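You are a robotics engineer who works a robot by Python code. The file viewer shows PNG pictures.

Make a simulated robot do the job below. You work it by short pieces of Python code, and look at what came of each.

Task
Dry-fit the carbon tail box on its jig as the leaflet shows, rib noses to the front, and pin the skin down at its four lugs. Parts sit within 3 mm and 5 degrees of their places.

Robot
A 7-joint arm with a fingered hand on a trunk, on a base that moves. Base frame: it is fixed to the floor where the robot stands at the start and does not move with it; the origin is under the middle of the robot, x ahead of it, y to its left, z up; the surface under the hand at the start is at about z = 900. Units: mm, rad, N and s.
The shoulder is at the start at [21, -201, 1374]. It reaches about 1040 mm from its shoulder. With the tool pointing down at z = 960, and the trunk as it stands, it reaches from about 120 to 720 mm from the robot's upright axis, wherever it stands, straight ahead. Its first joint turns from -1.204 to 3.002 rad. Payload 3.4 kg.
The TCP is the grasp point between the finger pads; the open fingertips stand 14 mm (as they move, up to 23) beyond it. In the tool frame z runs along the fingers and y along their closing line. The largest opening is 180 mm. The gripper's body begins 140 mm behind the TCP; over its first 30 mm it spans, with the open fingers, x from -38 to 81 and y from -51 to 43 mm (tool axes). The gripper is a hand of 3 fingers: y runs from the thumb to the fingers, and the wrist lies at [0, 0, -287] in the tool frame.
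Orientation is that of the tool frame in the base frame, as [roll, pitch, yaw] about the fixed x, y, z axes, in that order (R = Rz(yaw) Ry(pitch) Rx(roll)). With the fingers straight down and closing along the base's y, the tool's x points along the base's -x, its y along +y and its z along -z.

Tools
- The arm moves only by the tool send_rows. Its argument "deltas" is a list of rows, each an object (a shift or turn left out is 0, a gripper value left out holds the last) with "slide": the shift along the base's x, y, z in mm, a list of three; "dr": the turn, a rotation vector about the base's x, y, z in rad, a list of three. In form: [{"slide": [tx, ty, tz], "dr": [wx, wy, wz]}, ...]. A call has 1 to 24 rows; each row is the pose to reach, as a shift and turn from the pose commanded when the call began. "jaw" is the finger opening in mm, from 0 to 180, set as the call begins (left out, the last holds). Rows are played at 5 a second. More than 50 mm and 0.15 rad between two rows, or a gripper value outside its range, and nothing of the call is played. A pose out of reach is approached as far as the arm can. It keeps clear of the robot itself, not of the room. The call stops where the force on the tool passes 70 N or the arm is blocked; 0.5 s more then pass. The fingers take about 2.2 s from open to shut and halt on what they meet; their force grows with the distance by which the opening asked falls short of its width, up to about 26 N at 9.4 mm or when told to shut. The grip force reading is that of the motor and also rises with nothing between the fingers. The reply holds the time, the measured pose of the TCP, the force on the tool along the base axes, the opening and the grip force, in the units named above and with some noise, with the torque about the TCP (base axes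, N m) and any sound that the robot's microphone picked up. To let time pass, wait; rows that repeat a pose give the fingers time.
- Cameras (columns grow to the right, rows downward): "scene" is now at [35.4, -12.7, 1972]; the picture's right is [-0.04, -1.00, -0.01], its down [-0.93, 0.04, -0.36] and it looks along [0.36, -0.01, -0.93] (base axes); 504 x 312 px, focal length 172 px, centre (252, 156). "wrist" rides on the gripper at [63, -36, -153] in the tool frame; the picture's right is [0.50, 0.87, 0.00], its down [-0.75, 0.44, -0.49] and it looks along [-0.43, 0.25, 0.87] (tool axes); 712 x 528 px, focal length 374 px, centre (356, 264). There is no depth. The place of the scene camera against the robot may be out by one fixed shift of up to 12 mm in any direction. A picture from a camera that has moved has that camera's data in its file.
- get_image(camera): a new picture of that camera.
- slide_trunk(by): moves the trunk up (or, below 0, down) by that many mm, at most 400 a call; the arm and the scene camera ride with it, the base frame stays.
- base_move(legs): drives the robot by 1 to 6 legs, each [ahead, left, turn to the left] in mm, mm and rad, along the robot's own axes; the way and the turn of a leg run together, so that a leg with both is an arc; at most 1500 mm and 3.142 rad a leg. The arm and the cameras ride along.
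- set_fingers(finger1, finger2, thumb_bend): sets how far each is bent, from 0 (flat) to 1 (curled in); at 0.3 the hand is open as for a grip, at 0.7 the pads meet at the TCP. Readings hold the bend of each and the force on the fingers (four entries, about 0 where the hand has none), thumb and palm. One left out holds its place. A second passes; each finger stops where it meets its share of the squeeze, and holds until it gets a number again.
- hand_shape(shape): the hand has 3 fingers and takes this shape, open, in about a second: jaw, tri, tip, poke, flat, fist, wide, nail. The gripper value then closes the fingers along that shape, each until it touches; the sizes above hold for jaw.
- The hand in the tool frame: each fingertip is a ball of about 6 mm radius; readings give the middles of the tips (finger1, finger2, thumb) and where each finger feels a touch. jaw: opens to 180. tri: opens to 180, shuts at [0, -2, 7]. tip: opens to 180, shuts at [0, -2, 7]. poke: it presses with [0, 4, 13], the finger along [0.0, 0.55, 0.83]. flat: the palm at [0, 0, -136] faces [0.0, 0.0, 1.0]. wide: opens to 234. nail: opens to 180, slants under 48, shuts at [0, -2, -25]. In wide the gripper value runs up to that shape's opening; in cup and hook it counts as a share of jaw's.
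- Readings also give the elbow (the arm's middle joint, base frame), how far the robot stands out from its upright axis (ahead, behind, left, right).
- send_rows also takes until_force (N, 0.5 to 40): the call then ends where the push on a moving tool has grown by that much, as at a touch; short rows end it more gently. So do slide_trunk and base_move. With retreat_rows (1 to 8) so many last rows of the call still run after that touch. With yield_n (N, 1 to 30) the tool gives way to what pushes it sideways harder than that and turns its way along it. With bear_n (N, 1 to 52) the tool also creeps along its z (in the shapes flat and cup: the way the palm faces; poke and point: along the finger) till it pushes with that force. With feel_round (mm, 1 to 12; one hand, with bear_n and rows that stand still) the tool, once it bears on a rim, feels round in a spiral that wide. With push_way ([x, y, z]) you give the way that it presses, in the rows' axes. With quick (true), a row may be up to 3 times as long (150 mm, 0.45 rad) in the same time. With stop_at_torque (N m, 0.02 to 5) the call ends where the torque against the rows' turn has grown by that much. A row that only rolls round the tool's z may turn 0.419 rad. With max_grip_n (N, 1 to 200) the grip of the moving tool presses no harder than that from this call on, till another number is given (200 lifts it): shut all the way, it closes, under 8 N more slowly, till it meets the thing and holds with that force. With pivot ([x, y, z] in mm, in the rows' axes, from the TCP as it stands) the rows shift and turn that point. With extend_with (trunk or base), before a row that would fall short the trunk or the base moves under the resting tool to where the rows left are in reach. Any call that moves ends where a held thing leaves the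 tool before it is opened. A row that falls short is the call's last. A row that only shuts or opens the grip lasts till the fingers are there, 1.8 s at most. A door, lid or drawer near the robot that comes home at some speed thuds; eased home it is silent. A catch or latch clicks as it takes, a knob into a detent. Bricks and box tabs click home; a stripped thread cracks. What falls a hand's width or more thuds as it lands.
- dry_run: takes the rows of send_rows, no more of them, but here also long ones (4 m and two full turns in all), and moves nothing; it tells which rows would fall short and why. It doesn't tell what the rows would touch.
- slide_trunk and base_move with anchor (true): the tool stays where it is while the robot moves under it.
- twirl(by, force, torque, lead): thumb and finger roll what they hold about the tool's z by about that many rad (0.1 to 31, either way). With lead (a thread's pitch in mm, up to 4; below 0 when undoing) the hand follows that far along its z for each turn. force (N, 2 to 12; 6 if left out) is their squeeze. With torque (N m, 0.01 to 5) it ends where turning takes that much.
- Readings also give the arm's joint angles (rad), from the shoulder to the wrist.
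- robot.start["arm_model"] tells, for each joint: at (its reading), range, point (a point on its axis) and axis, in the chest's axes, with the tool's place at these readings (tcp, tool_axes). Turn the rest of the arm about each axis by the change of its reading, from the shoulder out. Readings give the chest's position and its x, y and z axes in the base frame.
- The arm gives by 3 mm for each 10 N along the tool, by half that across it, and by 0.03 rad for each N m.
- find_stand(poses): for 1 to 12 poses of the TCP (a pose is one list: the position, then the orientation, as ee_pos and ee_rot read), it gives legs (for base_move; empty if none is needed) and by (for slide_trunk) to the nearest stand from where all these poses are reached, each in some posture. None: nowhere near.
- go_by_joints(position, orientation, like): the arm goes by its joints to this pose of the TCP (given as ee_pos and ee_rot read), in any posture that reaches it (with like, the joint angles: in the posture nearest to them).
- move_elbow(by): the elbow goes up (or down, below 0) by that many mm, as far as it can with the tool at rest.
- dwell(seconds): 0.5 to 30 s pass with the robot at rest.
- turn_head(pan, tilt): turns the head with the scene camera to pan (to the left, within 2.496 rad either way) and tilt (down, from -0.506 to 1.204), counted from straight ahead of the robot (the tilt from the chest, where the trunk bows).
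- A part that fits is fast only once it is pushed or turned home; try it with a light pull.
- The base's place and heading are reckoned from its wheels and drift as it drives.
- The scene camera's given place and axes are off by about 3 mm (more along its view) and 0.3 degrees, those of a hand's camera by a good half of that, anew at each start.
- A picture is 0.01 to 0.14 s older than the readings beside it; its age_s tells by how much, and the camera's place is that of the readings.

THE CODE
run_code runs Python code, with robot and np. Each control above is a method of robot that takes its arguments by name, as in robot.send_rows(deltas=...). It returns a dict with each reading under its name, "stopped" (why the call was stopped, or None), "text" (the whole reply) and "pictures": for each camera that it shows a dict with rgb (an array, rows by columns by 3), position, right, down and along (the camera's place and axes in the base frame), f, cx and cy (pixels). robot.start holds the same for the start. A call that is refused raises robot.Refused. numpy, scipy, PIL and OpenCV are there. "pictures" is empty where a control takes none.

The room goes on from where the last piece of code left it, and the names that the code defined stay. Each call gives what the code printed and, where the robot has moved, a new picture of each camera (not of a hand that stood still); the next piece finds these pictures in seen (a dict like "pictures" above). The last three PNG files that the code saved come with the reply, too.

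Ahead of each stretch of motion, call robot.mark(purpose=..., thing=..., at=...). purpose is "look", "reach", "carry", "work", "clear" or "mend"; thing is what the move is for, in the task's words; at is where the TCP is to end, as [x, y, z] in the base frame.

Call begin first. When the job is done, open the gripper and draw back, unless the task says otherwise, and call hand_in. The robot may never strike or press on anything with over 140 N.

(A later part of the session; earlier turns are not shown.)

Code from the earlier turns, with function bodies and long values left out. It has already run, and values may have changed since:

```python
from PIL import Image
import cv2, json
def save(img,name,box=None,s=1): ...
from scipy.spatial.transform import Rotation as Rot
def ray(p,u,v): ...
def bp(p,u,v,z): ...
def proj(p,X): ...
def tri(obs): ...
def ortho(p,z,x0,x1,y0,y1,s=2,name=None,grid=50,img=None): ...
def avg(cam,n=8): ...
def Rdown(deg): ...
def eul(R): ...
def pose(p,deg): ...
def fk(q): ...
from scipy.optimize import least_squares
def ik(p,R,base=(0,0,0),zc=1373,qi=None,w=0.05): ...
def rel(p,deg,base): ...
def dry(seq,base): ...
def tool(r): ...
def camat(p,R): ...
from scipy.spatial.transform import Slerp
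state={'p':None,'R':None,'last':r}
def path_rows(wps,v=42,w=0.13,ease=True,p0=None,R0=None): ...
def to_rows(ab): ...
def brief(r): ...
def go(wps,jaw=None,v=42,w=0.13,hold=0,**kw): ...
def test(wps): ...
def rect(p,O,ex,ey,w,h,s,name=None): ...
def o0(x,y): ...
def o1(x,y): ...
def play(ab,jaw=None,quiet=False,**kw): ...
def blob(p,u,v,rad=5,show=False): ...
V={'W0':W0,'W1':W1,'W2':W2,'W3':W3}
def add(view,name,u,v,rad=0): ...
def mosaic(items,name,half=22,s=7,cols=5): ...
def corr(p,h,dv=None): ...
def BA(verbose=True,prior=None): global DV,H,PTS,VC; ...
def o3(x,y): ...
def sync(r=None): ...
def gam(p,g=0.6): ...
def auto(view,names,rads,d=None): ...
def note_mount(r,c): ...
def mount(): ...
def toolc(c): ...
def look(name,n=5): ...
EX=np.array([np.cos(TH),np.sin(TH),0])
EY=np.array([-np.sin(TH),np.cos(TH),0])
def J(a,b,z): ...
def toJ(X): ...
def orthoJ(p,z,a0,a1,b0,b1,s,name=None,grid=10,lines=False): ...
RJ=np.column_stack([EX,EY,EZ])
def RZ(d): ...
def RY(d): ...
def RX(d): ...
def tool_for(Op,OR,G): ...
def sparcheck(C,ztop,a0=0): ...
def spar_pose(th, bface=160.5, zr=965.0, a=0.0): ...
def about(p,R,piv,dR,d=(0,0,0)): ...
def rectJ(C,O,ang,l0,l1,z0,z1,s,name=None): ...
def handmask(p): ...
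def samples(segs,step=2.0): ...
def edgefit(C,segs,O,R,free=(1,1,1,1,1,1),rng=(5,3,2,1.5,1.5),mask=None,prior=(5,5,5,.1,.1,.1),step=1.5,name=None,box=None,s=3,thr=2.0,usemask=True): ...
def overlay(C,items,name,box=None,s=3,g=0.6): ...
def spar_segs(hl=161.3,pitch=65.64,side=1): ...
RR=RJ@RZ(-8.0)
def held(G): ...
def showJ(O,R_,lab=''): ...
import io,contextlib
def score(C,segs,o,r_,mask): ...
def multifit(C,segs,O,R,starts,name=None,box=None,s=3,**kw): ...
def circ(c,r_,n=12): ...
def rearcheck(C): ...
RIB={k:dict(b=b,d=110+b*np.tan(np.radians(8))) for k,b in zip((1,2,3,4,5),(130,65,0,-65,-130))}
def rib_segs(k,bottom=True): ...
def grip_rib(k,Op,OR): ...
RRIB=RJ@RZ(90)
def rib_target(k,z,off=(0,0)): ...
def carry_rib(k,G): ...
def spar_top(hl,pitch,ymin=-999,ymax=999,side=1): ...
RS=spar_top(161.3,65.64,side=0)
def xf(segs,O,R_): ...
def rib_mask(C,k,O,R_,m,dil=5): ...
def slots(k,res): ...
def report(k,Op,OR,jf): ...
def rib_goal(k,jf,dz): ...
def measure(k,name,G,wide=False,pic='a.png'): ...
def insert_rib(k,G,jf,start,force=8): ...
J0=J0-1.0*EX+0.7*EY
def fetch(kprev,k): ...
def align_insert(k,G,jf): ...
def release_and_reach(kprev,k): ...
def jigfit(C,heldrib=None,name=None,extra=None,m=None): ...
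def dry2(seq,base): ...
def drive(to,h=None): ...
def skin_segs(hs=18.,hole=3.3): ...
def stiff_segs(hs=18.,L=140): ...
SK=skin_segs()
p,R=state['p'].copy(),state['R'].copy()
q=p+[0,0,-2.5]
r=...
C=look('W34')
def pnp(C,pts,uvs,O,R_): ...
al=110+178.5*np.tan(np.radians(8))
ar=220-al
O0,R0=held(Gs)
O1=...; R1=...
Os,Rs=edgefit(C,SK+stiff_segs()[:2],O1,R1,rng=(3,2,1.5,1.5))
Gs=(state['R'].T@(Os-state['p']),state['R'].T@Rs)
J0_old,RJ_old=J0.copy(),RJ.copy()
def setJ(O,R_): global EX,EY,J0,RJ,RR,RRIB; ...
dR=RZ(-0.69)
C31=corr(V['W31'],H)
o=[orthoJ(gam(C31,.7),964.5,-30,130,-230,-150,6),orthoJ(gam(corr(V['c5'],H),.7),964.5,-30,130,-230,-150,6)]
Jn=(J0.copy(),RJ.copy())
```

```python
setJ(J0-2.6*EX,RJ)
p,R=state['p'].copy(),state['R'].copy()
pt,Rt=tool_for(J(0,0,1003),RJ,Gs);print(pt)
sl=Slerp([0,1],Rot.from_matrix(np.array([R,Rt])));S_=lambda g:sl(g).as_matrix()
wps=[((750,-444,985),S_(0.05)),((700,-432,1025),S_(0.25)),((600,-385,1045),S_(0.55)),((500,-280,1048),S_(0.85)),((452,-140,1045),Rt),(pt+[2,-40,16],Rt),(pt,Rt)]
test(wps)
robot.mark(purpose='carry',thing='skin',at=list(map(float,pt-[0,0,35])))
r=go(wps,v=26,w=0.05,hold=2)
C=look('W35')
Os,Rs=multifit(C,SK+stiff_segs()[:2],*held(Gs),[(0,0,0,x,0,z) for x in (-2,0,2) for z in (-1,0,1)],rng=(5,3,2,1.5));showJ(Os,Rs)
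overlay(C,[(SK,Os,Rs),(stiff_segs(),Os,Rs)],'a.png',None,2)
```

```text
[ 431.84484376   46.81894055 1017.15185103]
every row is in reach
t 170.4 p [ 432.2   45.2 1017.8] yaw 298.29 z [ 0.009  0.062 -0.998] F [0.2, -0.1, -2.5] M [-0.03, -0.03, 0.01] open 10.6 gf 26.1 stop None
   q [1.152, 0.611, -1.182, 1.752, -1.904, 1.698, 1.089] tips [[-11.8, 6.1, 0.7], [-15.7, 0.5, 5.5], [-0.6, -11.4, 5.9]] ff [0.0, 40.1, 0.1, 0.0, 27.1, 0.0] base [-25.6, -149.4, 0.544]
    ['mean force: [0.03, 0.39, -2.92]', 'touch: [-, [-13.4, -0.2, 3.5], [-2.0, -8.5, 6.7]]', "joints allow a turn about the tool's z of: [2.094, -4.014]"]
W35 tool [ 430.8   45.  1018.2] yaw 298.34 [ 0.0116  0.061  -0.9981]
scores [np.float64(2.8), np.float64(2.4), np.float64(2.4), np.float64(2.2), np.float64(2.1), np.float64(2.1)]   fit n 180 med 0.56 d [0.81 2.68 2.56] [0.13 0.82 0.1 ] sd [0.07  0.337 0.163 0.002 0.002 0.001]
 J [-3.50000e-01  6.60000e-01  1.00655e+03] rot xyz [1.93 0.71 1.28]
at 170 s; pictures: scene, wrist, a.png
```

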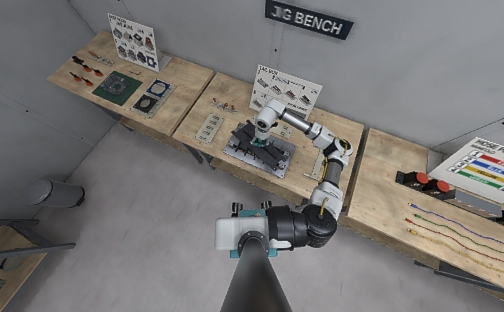

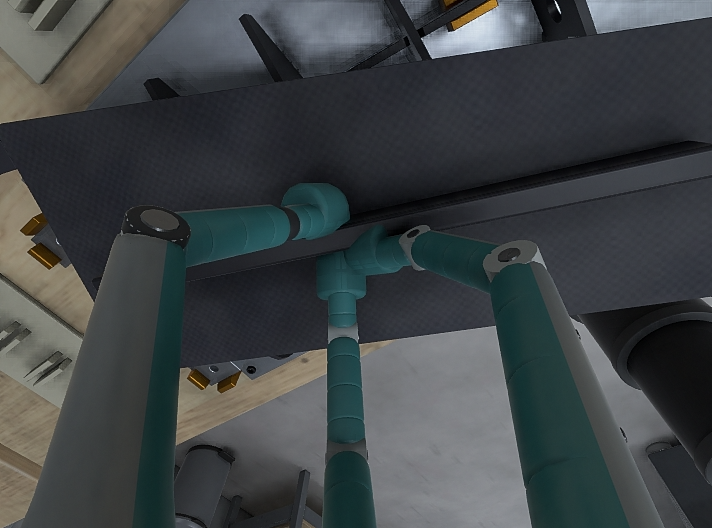

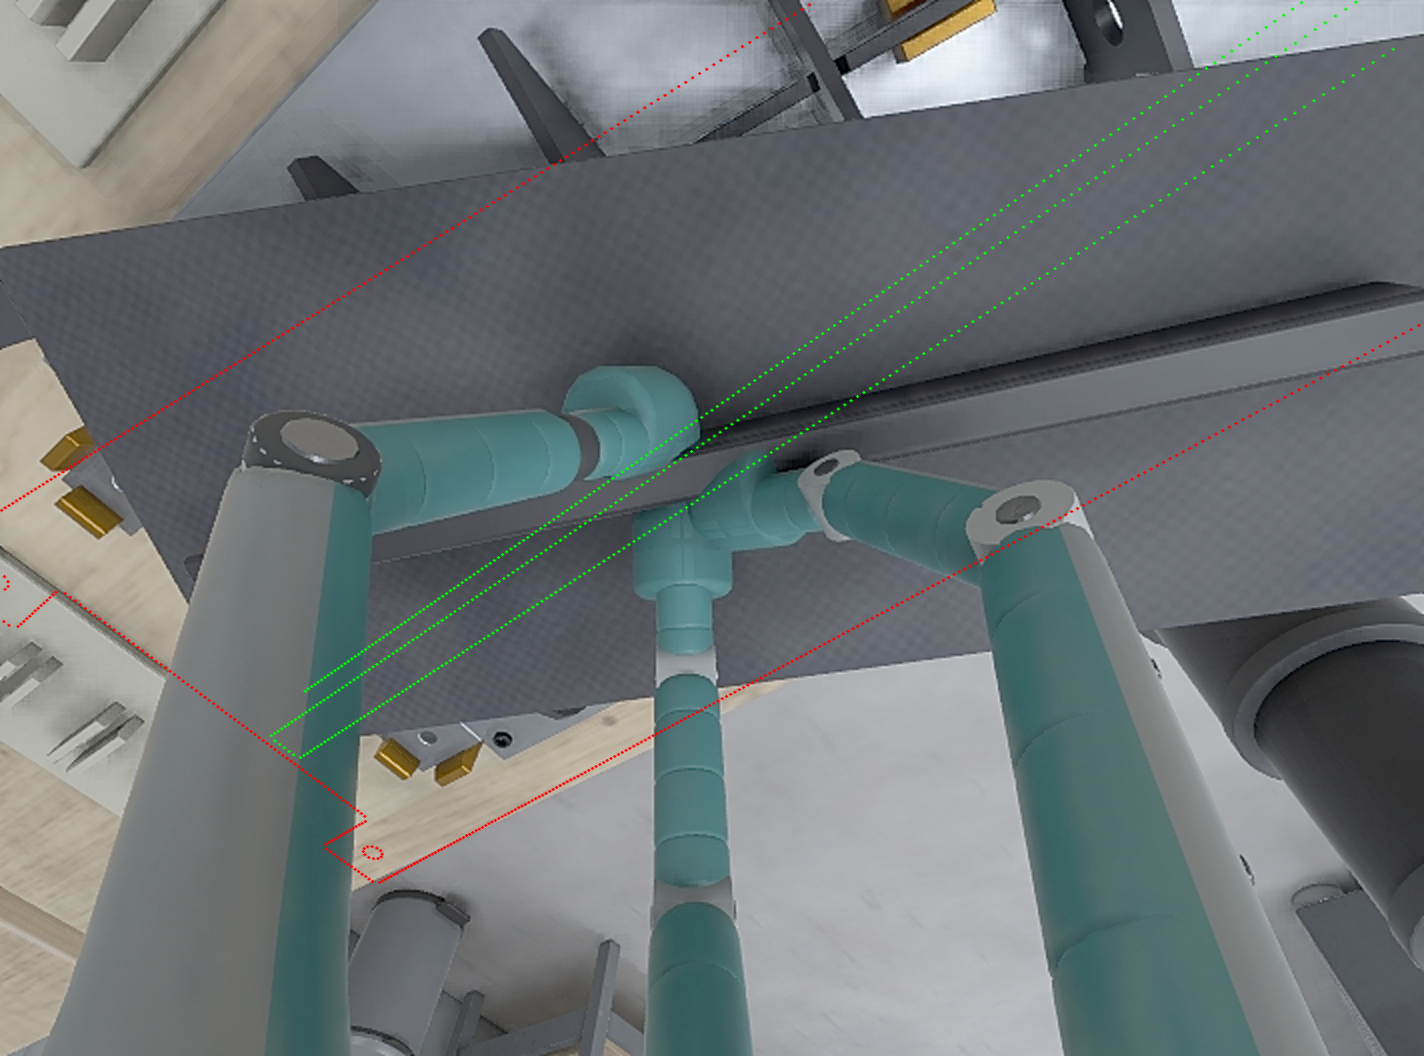

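```python
print(r['bend'])
O0,R0=held(Gs);piv=O0+R0@np.array([55,5,9.])
best=[]
for yaw in (-17,-19,-21,-23):
    O1=piv+RZ(yaw)@(O0-piv);best.append((O1,RZ(yaw)@R0))
O1,R1=best[2]
O1,R1=pnp(C,[(al-12,166.5,0),(al+12,166.5,0),(60,-140,0),(55,5,18)],np.array([(38,341),(-3,249),(1385,283),(668,485)])/2,O1,R1)
Os,Rs=multifit(C,SK+stiff_segs()[:2],O1,R1,[(0,0,0,x,y,z) for x in (-2,0,2) for y in (-2,0,2) for z in (-1,1)],rng=(9,5,3,2,1.5));showJ(Os,Rs)
print('tcp in skin',Rs.T@(state['p']-Os))
for t in r['fingertips']: print((Rs.T@(state['p']+state['R']@np.array(t)-Os)).round(1))
C2=corr(avg('wrist',4),H);print('change',np.abs(C2['rgb'].astype(float)-C['rgb']).mean())
post=lambda a,sg:[((a-13,sg*161,0),(a+13,sg*161,0)),((a-13,sg*161,0),(a-13,sg*195,0)),((a+13,sg*161,0),(a+13,sg*195,0)),((a-13,sg*195,0),(a+13,sg*195,0))]+circ((a,sg*178.3,0),3.5,12)
POSTS=post(0,1)+post(al,1)+post(0,-1)+post(ar,-1)
overlay(C,[(SK+stiff_segs(),Os,Rs),(POSTS+xf(RS,(110,0,0),RZ(-8))+sum([xf([s_ for s_ in rib_segs(k) if s_[0][1]<-RIB[k]['d']/2-5],(RIB[k]['d']/2,RIB[k]['b'],0),RZ(90)) for k in RIB],[]),J(0,0,964.5),RJ)],'a.png',None,2)
```

```text
[0.74, 0.68, 0.67]
 pnp res [ 0.9  0.9 -0.9  0.   0.3  0.8 -0.2 -1.7  0.2  1.2]
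scores [np.float64(12.7), np.float64(12.7), np.float64(12.7), np.float64(11.7), np.float64(10.8), np.float64(9.0)]   fit n 544 med 0.21 d [ 0.91  0.56 -8.69] [ 0.59 -4.61  1.2 ] sd [0.017 0.129 0.045 0.    0.001 0.   ]
 J [1.4000e-01 1.9010e+01 1.0114e+03] rot xyz [ -3.84   7.46 -19.29]
tcp in skin [54.99394832 -5.90925647 13.66684008]
[42.6 -1.5 12. ]
[44.4  5.7  8.3]
[63.4  3.1  9.9]
change 1.852365828226081
at 170 s; pictures: a.png
```

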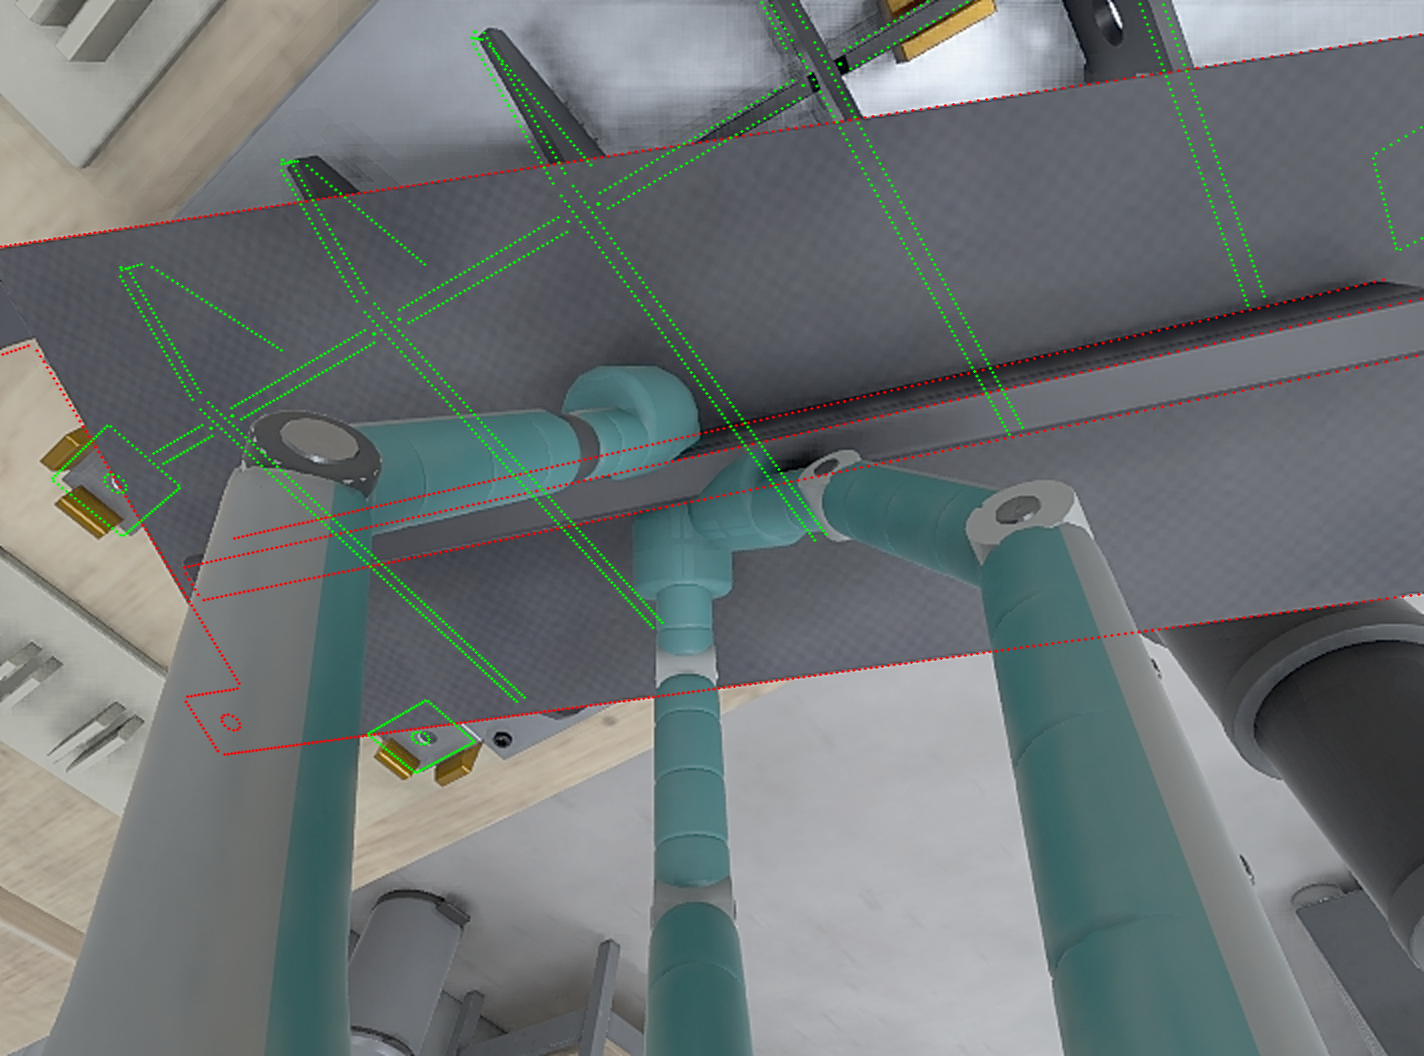

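```python
Gs=(state['R'].T@(Os-state['p']),state['R'].T@Rs)
setJ(J0-1.0*EX-1.5*EY,RJ)
pt,Rt=tool_for(J(0,0,1000),RJ,Gs);print(pt,Rt[:,2])
robot.mark(purpose='mend',thing='skin',at=list(map(float,pt)))
r=go([(pt,Rt)],v=10,w=0.045,hold=2);print(r['bend'])
C=look('W36')
SKS=SK+stiff_segs()[:2]
Os,Rs=multifit(C,SKS,*held(Gs),[(0,0,0,0,y,z) for y in (-2,0,2) for z in (-4,-2,0,2)],rng=(9,5,3,2,1.5));showJ(Os,Rs)
TAILS=sum([xf([s_ for s_ in rib_segs(k) if s_[0][1]<-RIB[k]['d']/2-5],(RIB[k]['d']/2,RIB[k]['b'],0),RZ(90)) for k in RIB],[])
overlay(C,[(SK+stiff_segs(),Os,Rs),(POSTS+xf(RS,(110,0,0),RZ(-8))+TAILS,J(0,0,964.5),RJ)],'a.png',None,2)
```

```text
[ 433.34297852   42.04505247 1013.66684008] [ 0.11601732  0.13557924 -0.98395033]
t 173.6 p [ 434.4   42.  1015.8] yaw 317.31 z [ 0.111  0.134 -0.985] F [0.1, 0.5, -2.5] M [-0.02, 0.0, 0.01] open 10.0 gf 25.8 stop None
   q [1.159, 0.665, -1.222, 1.869, -1.984, 1.618, 0.822] tips [[-12.1, 6.1, 1.7], [-14.1, 0.0, 5.5], [-0.2, -11.3, 7.1]] ff [0.0, 42.0, 0.1, 0.0, 25.7, 0.0] base [-25.6, -149.4, 0.544]
    ['mean force: [0.11, -0.03, -2.95]', 'touch: [-, [-13.3, 0.5, 4.3], [-2.2, -8.7, 6.1]]', "joints allow a turn about the tool's z of: [2.443, -3.84]"]
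[0.74, 0.68, 0.67]
W36 tool [ 434.3   43.6 1015. ] yaw 317.39 [ 0.1095  0.1355 -0.9847]
scores [np.float64(12.9), np.float64(12.9), np.float64(12.9), np.float64(12.8), np.float64(12.8), np.float64(12.7)]   fit n 554 med 0.18 d [-0.   -0.83 -0.2 ] [0.17 2.14 0.46] sd [0.02  0.124 0.042 0.    0.001 0.   ]
 J [9.40000e-01 9.10000e-01 1.00155e+03] rot xyz [0.21 0.55 0.25]
at 174 s; pictures: scene, wrist, a.png
```

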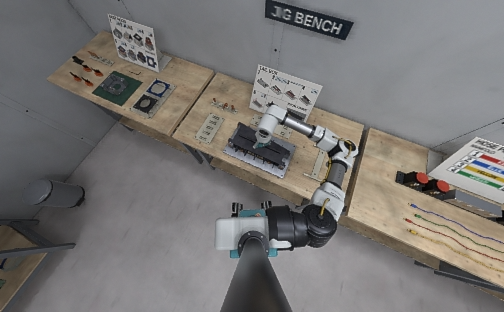

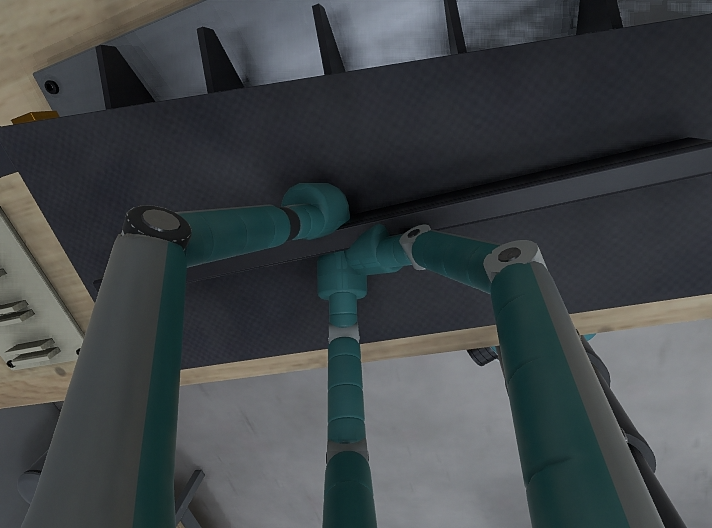

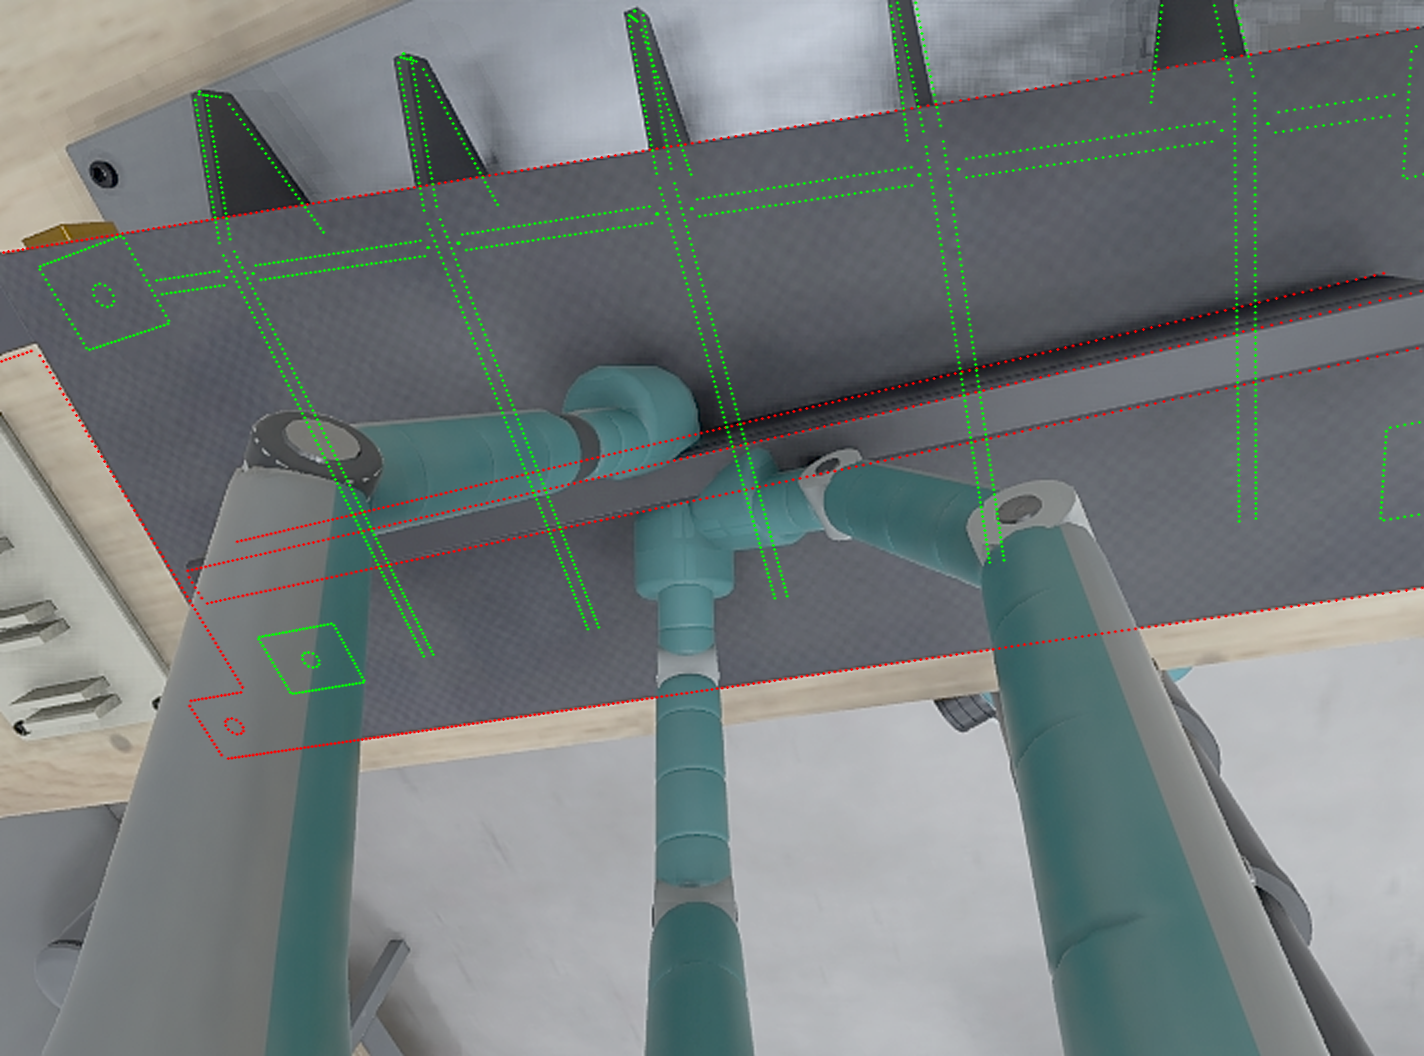

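```python
def orthoP(C,O,R_,z,a0,a1,b0,b1,s,grid=10):
    o=rect(C,O+R_@np.array([a1,b1,z]),-R_[:,1],-R_[:,0],b1-b0,a1-a0,s).copy()
    for x in np.arange(np.ceil(a0/grid)*grid,a1,grid):
        r_=int(round((a1-x)*s));cv2.line(o,(0,r_),(10,r_),(255,0,0),1);cv2.putText(o,str(int(x)),(12,r_+4),0,0.4,(255,0,0),1)
    for y in np.arange(np.ceil(b0/grid)*grid,b1,grid):
        c=int(round((b1-y)*s));cv2.line(o,(c,0),(c,10),(255,0,0),1);cv2.putText(o,str(int(y)),(c-12,22),0,0.35,(255,0,0),1)
    return o
C34=corr(V['W34'],H)
O4,R4=edgefit(C34,SK,np.array([710.89,-417.,944.08]),Rot.from_euler('xyz',[-3.57,0.89,-29.68],degrees=True).as_matrix(),rng=(4,2,1.5,1.5),step=1)
print(O4.round(2),Rot.from_matrix(R4).as_euler('xyz',degrees=True).round(2))
g=gam(C34,.5)
a_=np.hstack([orthoP(g,O4,R4,0,110,160,150,200,10),orthoP(g,O4,R4,0,-25,25,150,200,10),orthoP(g,O4,R4,0,30,80,-160,-110,10)])
b_=np.hstack([orthoP(g,O4,R4,18,30,80,-160,-110,10),orthoP(g,O4,R4,18,30,80,-80,-30,10),orthoP(g,O4,R4,0,30,80,-80,-30,10)])
Image.fromarray(np.vstack([a_,b_])).save('a.png')
O6,R6=edgefit(C,SK,Os,Rs,rng=(4,2,1.5,1.5),step=1);showJ(O6,R6)
g=gam(C,.5)
a_=np.hstack([orthoP(g,O6,R6,0,110,160,150,200,10),orthoP(g,O6,R6,0,30,80,-160,-110,10),orthoP(g,O6,R6,18,30,80,-160,-110,10)])
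Image.fromarray(a_).save('b.png')
```

```text
fit n 524 med 0.04 d [0.1  0.7  0.09] [-0.01  0.27 -0.02] sd [0.089 0.484 0.077 0.    0.004 0.   ]
[ 711.32 -416.44  944.12] [ -3.58   1.15 -29.72]
  fit n 575 med 0.11 d [0.52 1.94 0.47] [ 0.03  1.42 -0.  ] sd [0.03  0.122 0.037 0.    0.001 0.   ]
 J [   1.45    2.85 1002.03] rot xyz [0.24 1.97 0.25]
at 174 s; pictures: a.png, b.png
```

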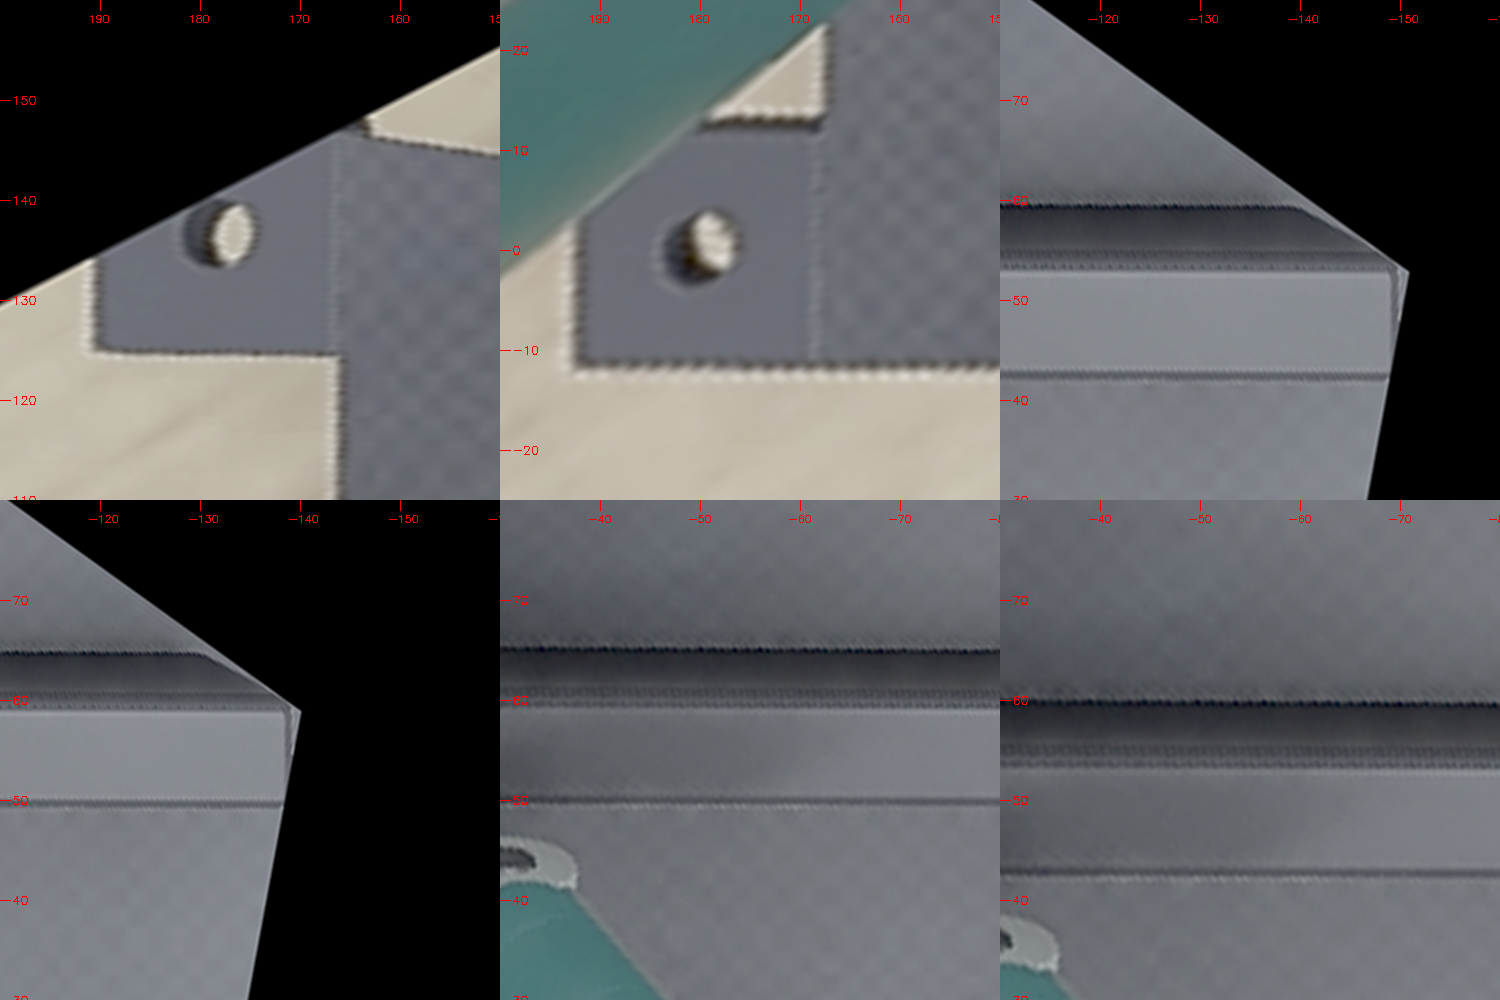

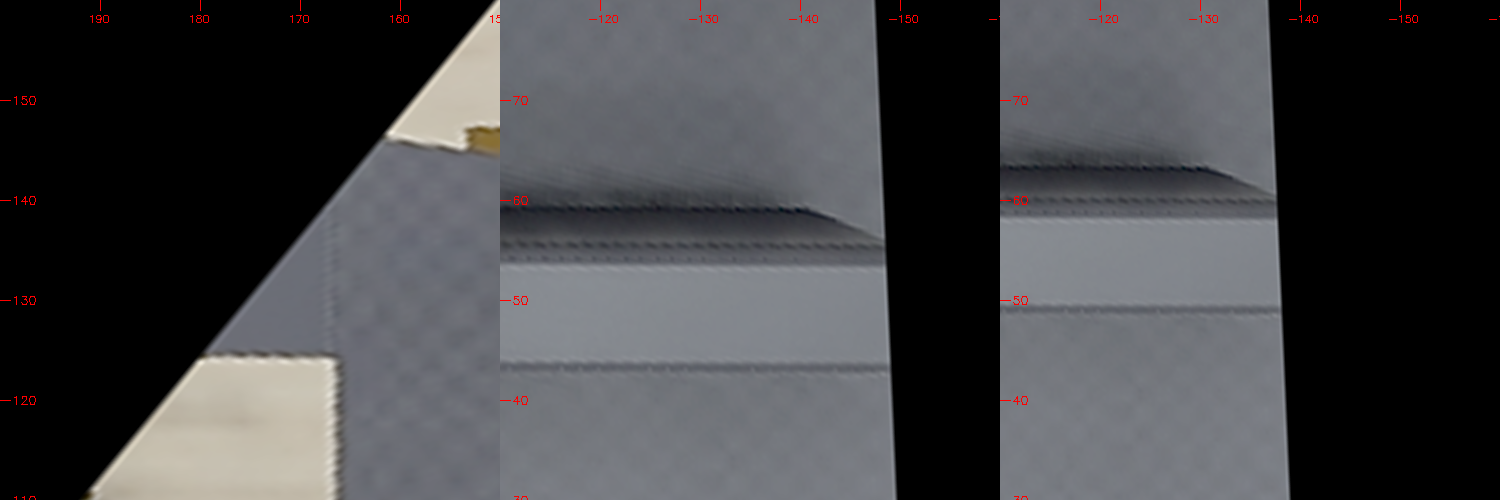

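```python
def skin_segs(hole=3.5):
    t8=np.tan(np.radians(8))
    out=[(-12,-190.5),(-12,190.5),(12,190.5),(12,166.5),(al-12,166.5),(al-12,190.5),(al+12,190.5),(al+12,166.5),(122+166.5*t8,166.5),(122-166.5*t8,-166.5),(ar+12,-166.5),(ar+12,-190.5),(ar-12,-190.5),(ar-12,-166.5),(12,-166.5),(12,-190.5)]
    S=[]
    for i in range(len(out)):
        a=np.array([*out[i],0.]);b=np.array([*out[(i+1)%len(out)],0.]);L=np.linalg.norm(b-a);u=(b-a)/L
        if L>4: S.append((tuple(a+u),tuple(b-u)))
    return S,out
SK,SKO=skin_segs()
ST=[((60,-138,0),(60,138,0)),((50.4,-138,17.8),(50.4,138,17.8))]
for nm,O_,R_ in (('W32',np.array([704.08,-446.55,902.44]),RZ(-5.19)),('W34',O4,R4),('W36',O6,R6)):
    Cx=corr(V[nm],H)
    for segs in (SK,SK+ST[:1],SK+ST):
        o,r_=edgefit(Cx,segs,O_,R_,rng=(4,2,1.5,1.5,1.5),step=1,prior=(20,20,20,.3,.3,.3));print(nm,o.round(2),Rot.from_matrix(r_).as_euler('xyz',degrees=True).round(2))
Os,Rs=o,r_;showJ(Os,Rs)
def skin_mask(C,O,R_,m,dil=5):
    X=O+np.array([(a,b,0) for a,b in SKO])@R_.T
    P,_=samples([(X[i],X[(i+1)%len(X)]) for i in range(len(X))],3);P=P[(P-C['position'])@C['along']>15]
    t=np.zeros(m.shape,np.uint8);cv2.fillPoly(t,[np.clip(proj(C,P),-5000,5000).astype(np.int32)],1)
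    return m|(cv2.dilate(t,np.ones((dil,dil)))>0)
def tails_for(C):
    S=[]
    for k in RIB:
        h=RIB[k]['d']/2;T=47.4+(2*h-100.9)*0.113;cb=toJ(C['position'])[1]-RIB[k]['b'];sd=2*np.sign(cb)
        s_=[((x,-h-9,-0.45),(x,-h-T+1,-18.6)) for x in (-2,2)]+[((-1.2,-h-T,-19),(1.2,-h-T,-19))]*3
        if abs(cb)>25: s_+=[((sd,-h-T,-20),(sd,-h-T,-30)),((sd,-h-T+1,-31.5),(sd,-h-9,-49.6))]
        S+=xf(s_,(h,RIB[k]['b'],0),RZ(90))
    return S
sFLJ=np.array([177.0,203.0,-49.3]);print('screw in J',RJ_old.T@(PTS['sFL']-J0_old),RJ_old.T@(PTS['hFL']-J0_old))
def jig_from_tails(C,Os,Rs):
    m=skin_mask(C,Os,Rs,handmask(C));segs=tails_for(C);best=None
    for d in [(0,0),(2,0),(-2,0),(0,2.5),(0,-2.5),(2,2.5),(2,-2.5),(-2,2.5),(-2,-2.5)]:
        with contextlib.redirect_stdout(io.StringIO()) as b:
            o,r_=edgefit(C,segs,J(d[0],d[1],964.5),RJ,mask=m,free=(1,1,1,0,0,1),prior=(4,4,2,.002,.002,.01),rng=(4,2,1.5,1.5),step=0.7)
        sc=score(C,segs,o,r_,m)
        if best is None or sc>best[0]: best=(sc,o,r_,b.getvalue())
    sc,o,r_,txt=best;print(' jig score',round(sc,1),txt,end='');showJ(o,r_,' jig');return o,r_
oj,rj=jig_from_tails(C,Os,Rs)
u,v=blob(C,52,87,9);print('screw seen',(rj.T@(bp(C,u,v,oj[2]-49.3)-oj)).round(2))
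overlay(C,[(SK+ST,Os,Rs),(POSTS+tails_for(C),oj,rj)],'a.png',(0,0,712,400),2.1)
```

```text
fit n 465 med 0.05 d [-0.1   0.32 -0.22] [-0.03 -0.03 -0.01] sd [0.035 0.158 0.057 0.001 0.002 0.   ]
W32 [ 704.01 -446.22  902.22] [-0.03 -0.03 -5.2 ]
  fit n 699 med 0.2 d [-0.47 -1.48 -0.83] [ 0.64 -0.68 -0.37] sd [0.03  0.172 0.064 0.001 0.001 0.001]
W32 [ 703.47 -447.98  901.61] [ 0.65 -0.68 -5.56]
  fit n 913 med 0.11 d [-0.07  0.3  -0.22] [ 0.02  0.09 -0.05] sd [0.016 0.118 0.042 0.001 0.001 0.   ]
W32 [ 704.04 -446.24  902.22] [ 0.02  0.09 -5.24]
  fit n 532 med 0.04 d [-0.33 -1.24 -0.45] [ 0.73  0.02 -0.53] sd [0.066 0.352 0.061 0.    0.003 0.   ]
W34 [ 710.4  -417.37  943.75] [ -2.86   1.14 -30.25]
  fit n 729 med 0.05 d [-0.04  0.29 -0.21] [ 0.73  0.74 -0.53] sd [0.015 0.092 0.03  0.    0.001 0.   ]
W34 [ 711.42 -416.18  943.9 ] [ -2.86   1.86 -30.29]
  fit n 905 med 0.12 d [-0.17 -0.56 -0.31] [ 0.69  0.3  -0.5 ] sd [0.017 0.087 0.032 0.    0.001 0.   ]
W34 [ 710.89 -416.86  943.85] [ -2.9    1.42 -30.24]
  fit n 583 med 0.11 d [-0.47 -1.95 -0.64] [ 0.76 -0.42 -0.49] sd [0.029 0.122 0.037 0.    0.001 0.   ]
W36 [ 379.     45.44 1001.4 ] [0.98 1.56 3.37]
  fit n 703 med 0.14 d [-0.15 -0.83 -0.35] [ 0.77  0.42 -0.49] sd [0.018 0.097 0.037 0.    0.001 0.   ]
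W36 [ 379.25   46.57 1001.68] [0.99 2.39 3.38]
  fit n 852 med 0.15 d [-0.44 -1.86 -0.62] [ 0.75 -0.36 -0.48] sd [0.015 0.081 0.032 0.    0.    0.   ]
W36 [ 379.03   45.53 1001.41] [0.98 1.61 3.38]
 J [1.00000e+00 9.90000e-01 1.00141e+03] rot xyz [ 0.98  1.61 -0.23]
screw in J [177.90074483 202.67864443 915.23316736] [135.49189407 177.52588934 964.39701871]
 jig score 13.2   fit n 594 med 0.18 d [-1.58  0.4   0.58] [0.   0.   0.16] sd [0.05  0.061 0.042 0.   ]
 jig J [4.2000e-01 4.0000e-01 9.6508e+02] rot xyz [0.   0.   0.16]
screw seen [177.38 202.86 -49.3 ]
at 174 s; pictures: a.png
```

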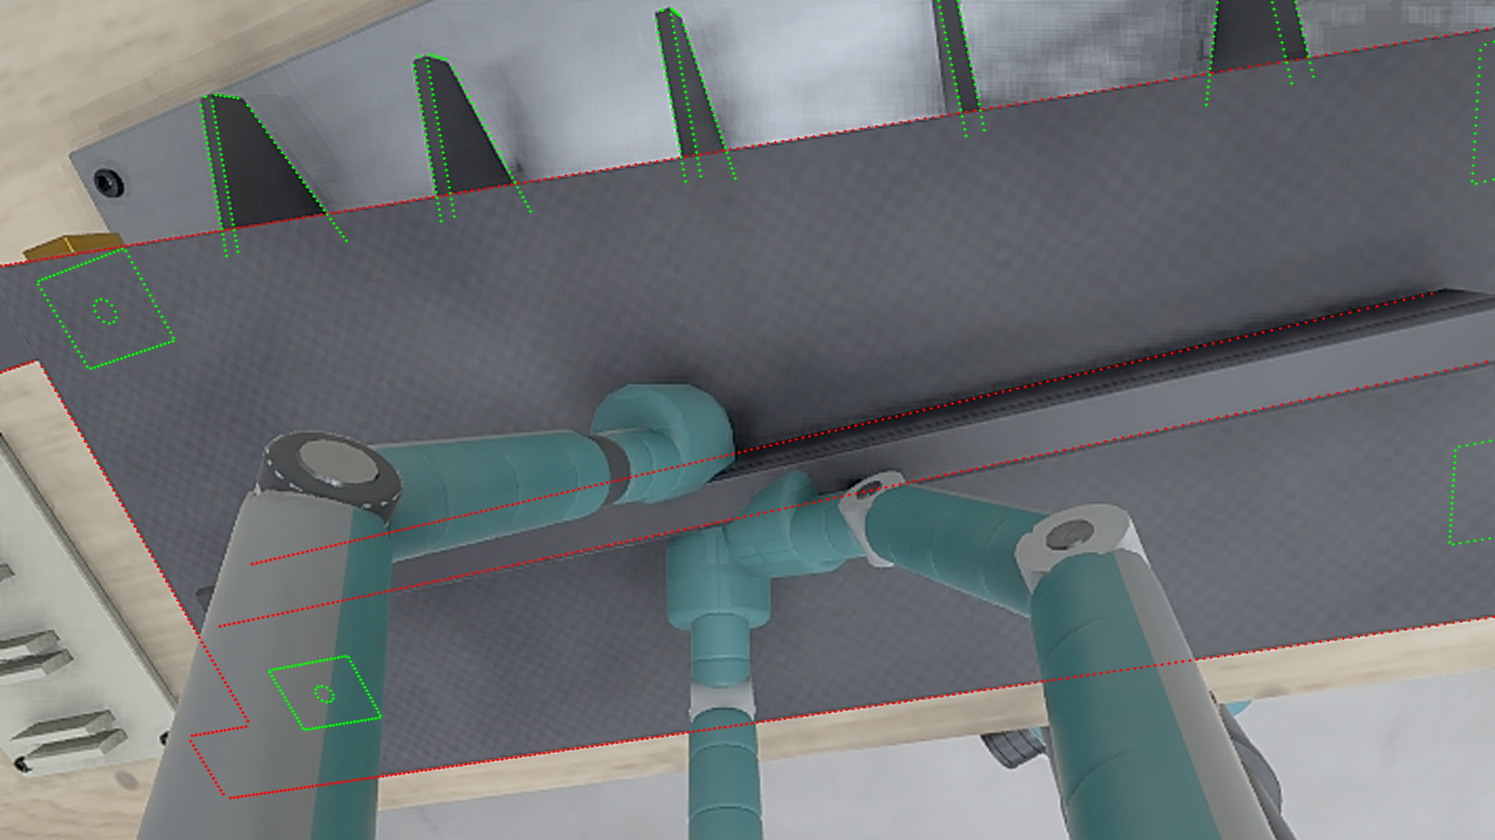

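```python
setJ(oj,rj)
def skin_meas(name):
    global Os,Rs,Gs,oj,rj
    C=look(name)
    Os,Rs=multifit(C,SK+ST,*held(Gs),[(0,0,0,x,y,z) for x,y,z in [(0,0,0),(1.5,0,0),(-1.5,0,0),(0,2,0),(0,-2,0),(0,0,1),(0,0,-1)]],rng=(6,3,2,1.5,1.5),step=1,prior=(20,20,20,.3,.3,.3))
    Gs=(state['R'].T@(Os-state['p']),state['R'].T@Rs)
    oj,rj=jig_from_tails(C,Os,Rs)
    print(' skin in jig',(rj.T@(Os-oj)).round(2),Rot.from_matrix(rj.T@Rs).as_euler('xyz',degrees=True).round(2))
    for c in ((0,178.5,0),(al,178.5,0),(0,-178.5,0),(ar,-178.5,0)): print('  lug',(rj.T@(Os+Rs@np.array(c)-oj)-c).round(1),end='')
    print()
    overlay(C,[(SK+ST,Os,Rs),(POSTS+tails_for(C),oj,rj)],'a.png',(0,0,712,460),2.1)
    return C
Gs=(state['R'].T@(Os-state['p']),state['R'].T@Rs)
robot.mark(purpose='carry',thing='skin',at=list(map(float,tool_for(oj+[0,0,2.5],rj,Gs)[0])))
r=go([tool_for(oj+[0,0,21],rj,Gs)],v=5,w=0.012,hold=1)
C=skin_meas('W37')
```

```text
t 176.3 p [ 432.8   43.4 1001.3] yaw 317.77 z [ 0.137  0.121 -0.983] F [-0.5, -0.1, -3.8] M [-0.06, 0.0, -0.01] open 9.4 gf 25.9 stop None
   q [1.148, 0.654, -1.246, 1.874, -2.03, 1.614, 0.833] tips [[-12.1, 6.1, 1.7], [-14.1, 0.0, 5.5], [-0.2, -11.3, 7.1]] ff [0.1, 42.9, 0.0, 0.0, 25.3, 0.1] base [-25.6, -149.4, 0.544]
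    ['touch: [-, [-12.9, 1.3, 3.7], [-2.2, -8.7, 6.0]]', "joints allow a turn about the tool's z of: [2.443, -3.84]"]
W37 tool [ 433.3   43.7 1000.9] yaw 317.71 [ 0.1367  0.1219 -0.9831]
scores [np.float64(11.8), np.float64(11.8), np.float64(11.8), np.float64(11.8), np.float64(11.8), np.float64(11.8)]   fit n 854 med 0.17 d [-0.02 -0.18  0.29] [-0.07  2.41  0.22] sd [0.016 0.096 0.038 0.    0.001 0.   ]
 jig score 12.9   fit n 589 med 0.22 d [2.22 0.1  0.37] [ 0.    0.   -0.06] sd [0.088 0.074 0.047 0.001]
 jig J [2.2000e-01 1.0000e-01 9.6487e+02] rot xyz [ 0.    0.   -0.06]
 skin in jig [-0.24 -0.06 21.09] [-0.02  0.45  0.2 ]
  lug [-0.9 -0.1 21. ]  lug [-0.9  0.4 20. ]  lug [ 0.4 -0.1 21.2]  lug [ 0.4  0.2 20.5]
at 176 s; pictures: scene, wrist, a.png
```

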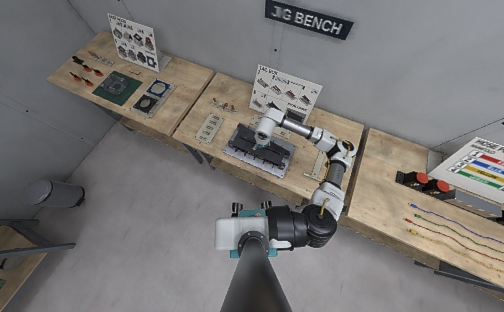

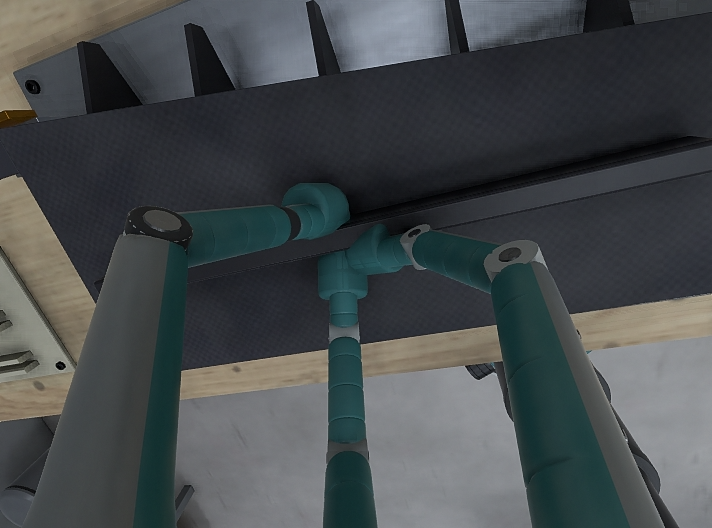

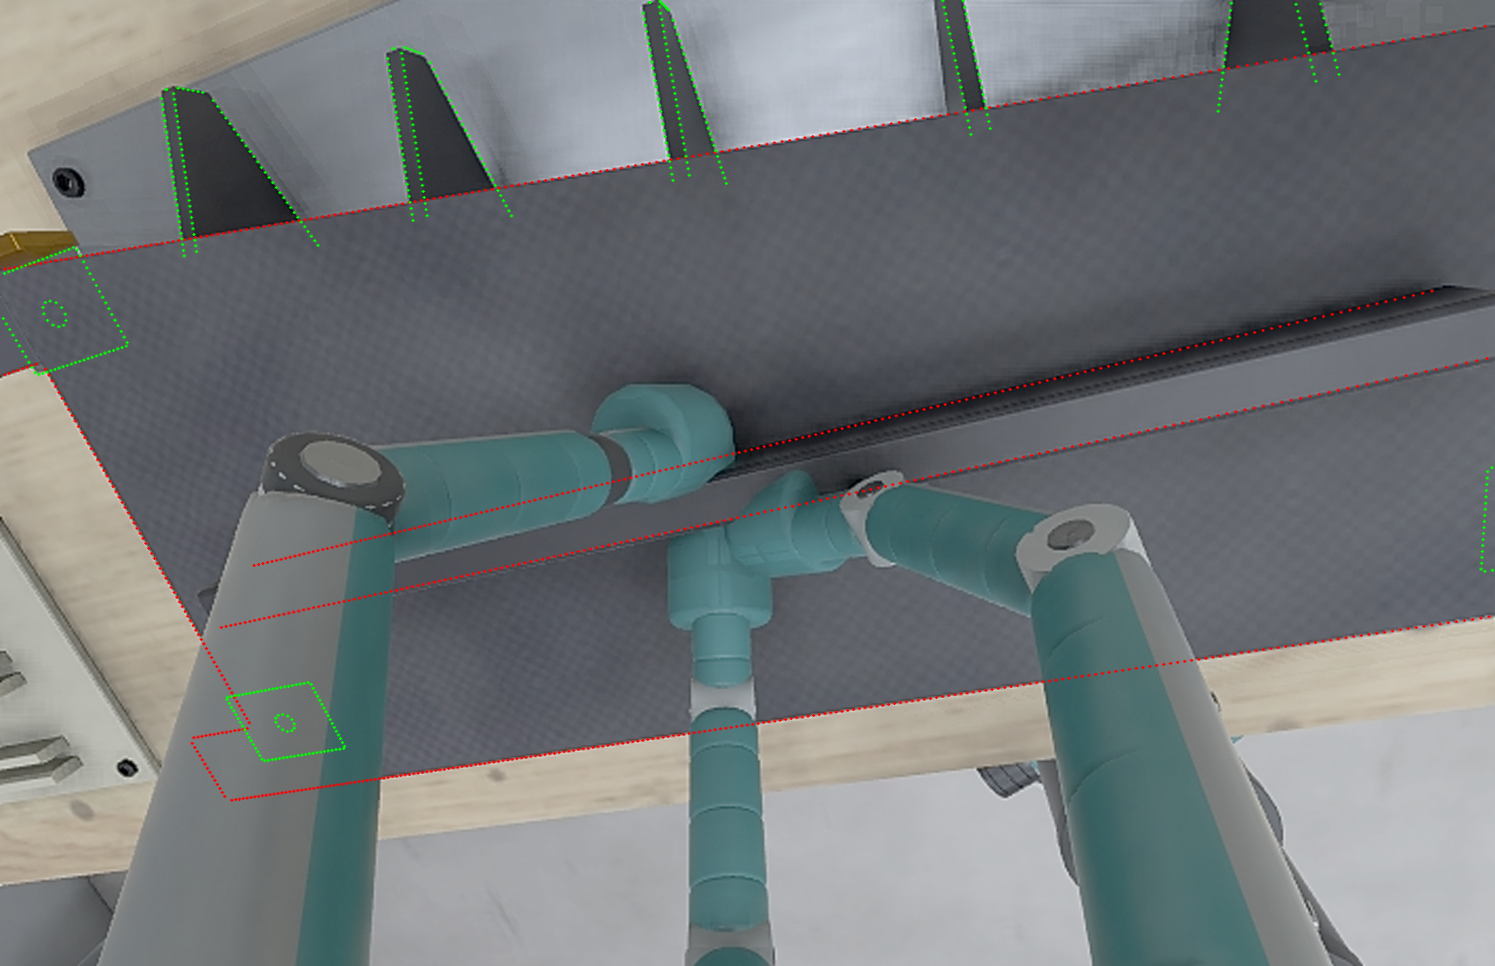

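```python
r=play([tool_for(oj+[0,0,d],rj,Gs) for d in (19,16,13,10,7.5,5,3.5,2,1,0)],until_force=7)
C=skin_meas('W38')
```

```text
t 179.0 p [432.9  43.2 982.5] yaw 317.66 z [ 0.143  0.128 -0.982] F [-0.3, -0.8, 3.5] M [-0.04, 0.03, -0.04] open 9.7 gf 26.4 stop None
   q [1.122, 0.656, -1.262, 1.868, -2.065, 1.583, 0.831] tips [[-12.1, 6.1, 1.7], [-14.1, 0.1, 4.0], [-0.2, -11.3, 7.1]] ff [0.1, 44.3, 0.0, 0.1, 25.9, 0.0] base [-25.6, -149.4, 0.544]
    ['touch: [-, [-12.6, 0.7, 3.5], [-1.6, -9.2, 6.0]]', "joints allow a turn about the tool's z of: [2.443, -4.014]"]
W38 tool [433.5  42.8 983.3] yaw 317.62 [ 0.1438  0.1268 -0.9815]
scores [np.float64(11.6), np.float64(11.6), np.float64(11.6), np.float64(11.6), np.float64(11.6), np.float64(11.6)]   fit n 850 med 0.16 d [-0.04 -0.36  0.53] [ 1.28  0.12 -0.14] sd [0.015 0.086 0.034 0.    0.    0.   ]
 jig score 12.9   fit n 565 med 0.22 d [ 2.37 -0.58  1.03] [ 0.    0.   -0.09] sd [0.084 0.063 0.044 0.001]
 jig J [ 3.7000e-01 -5.8000e-01  9.6553e+02] rot xyz [ 0.    0.   -0.09]
 skin in jig [-0.19 -0.5   3.  ] [0.03 0.15 0.  ]
  lug [-0.2 -0.5  3.1]  lug [-0.2 -0.5  2.7]  lug [-0.2 -0.5  2.9]  lug [-0.2 -0.5  2.7]
at 179 s; pictures: scene, wrist, a.png
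```

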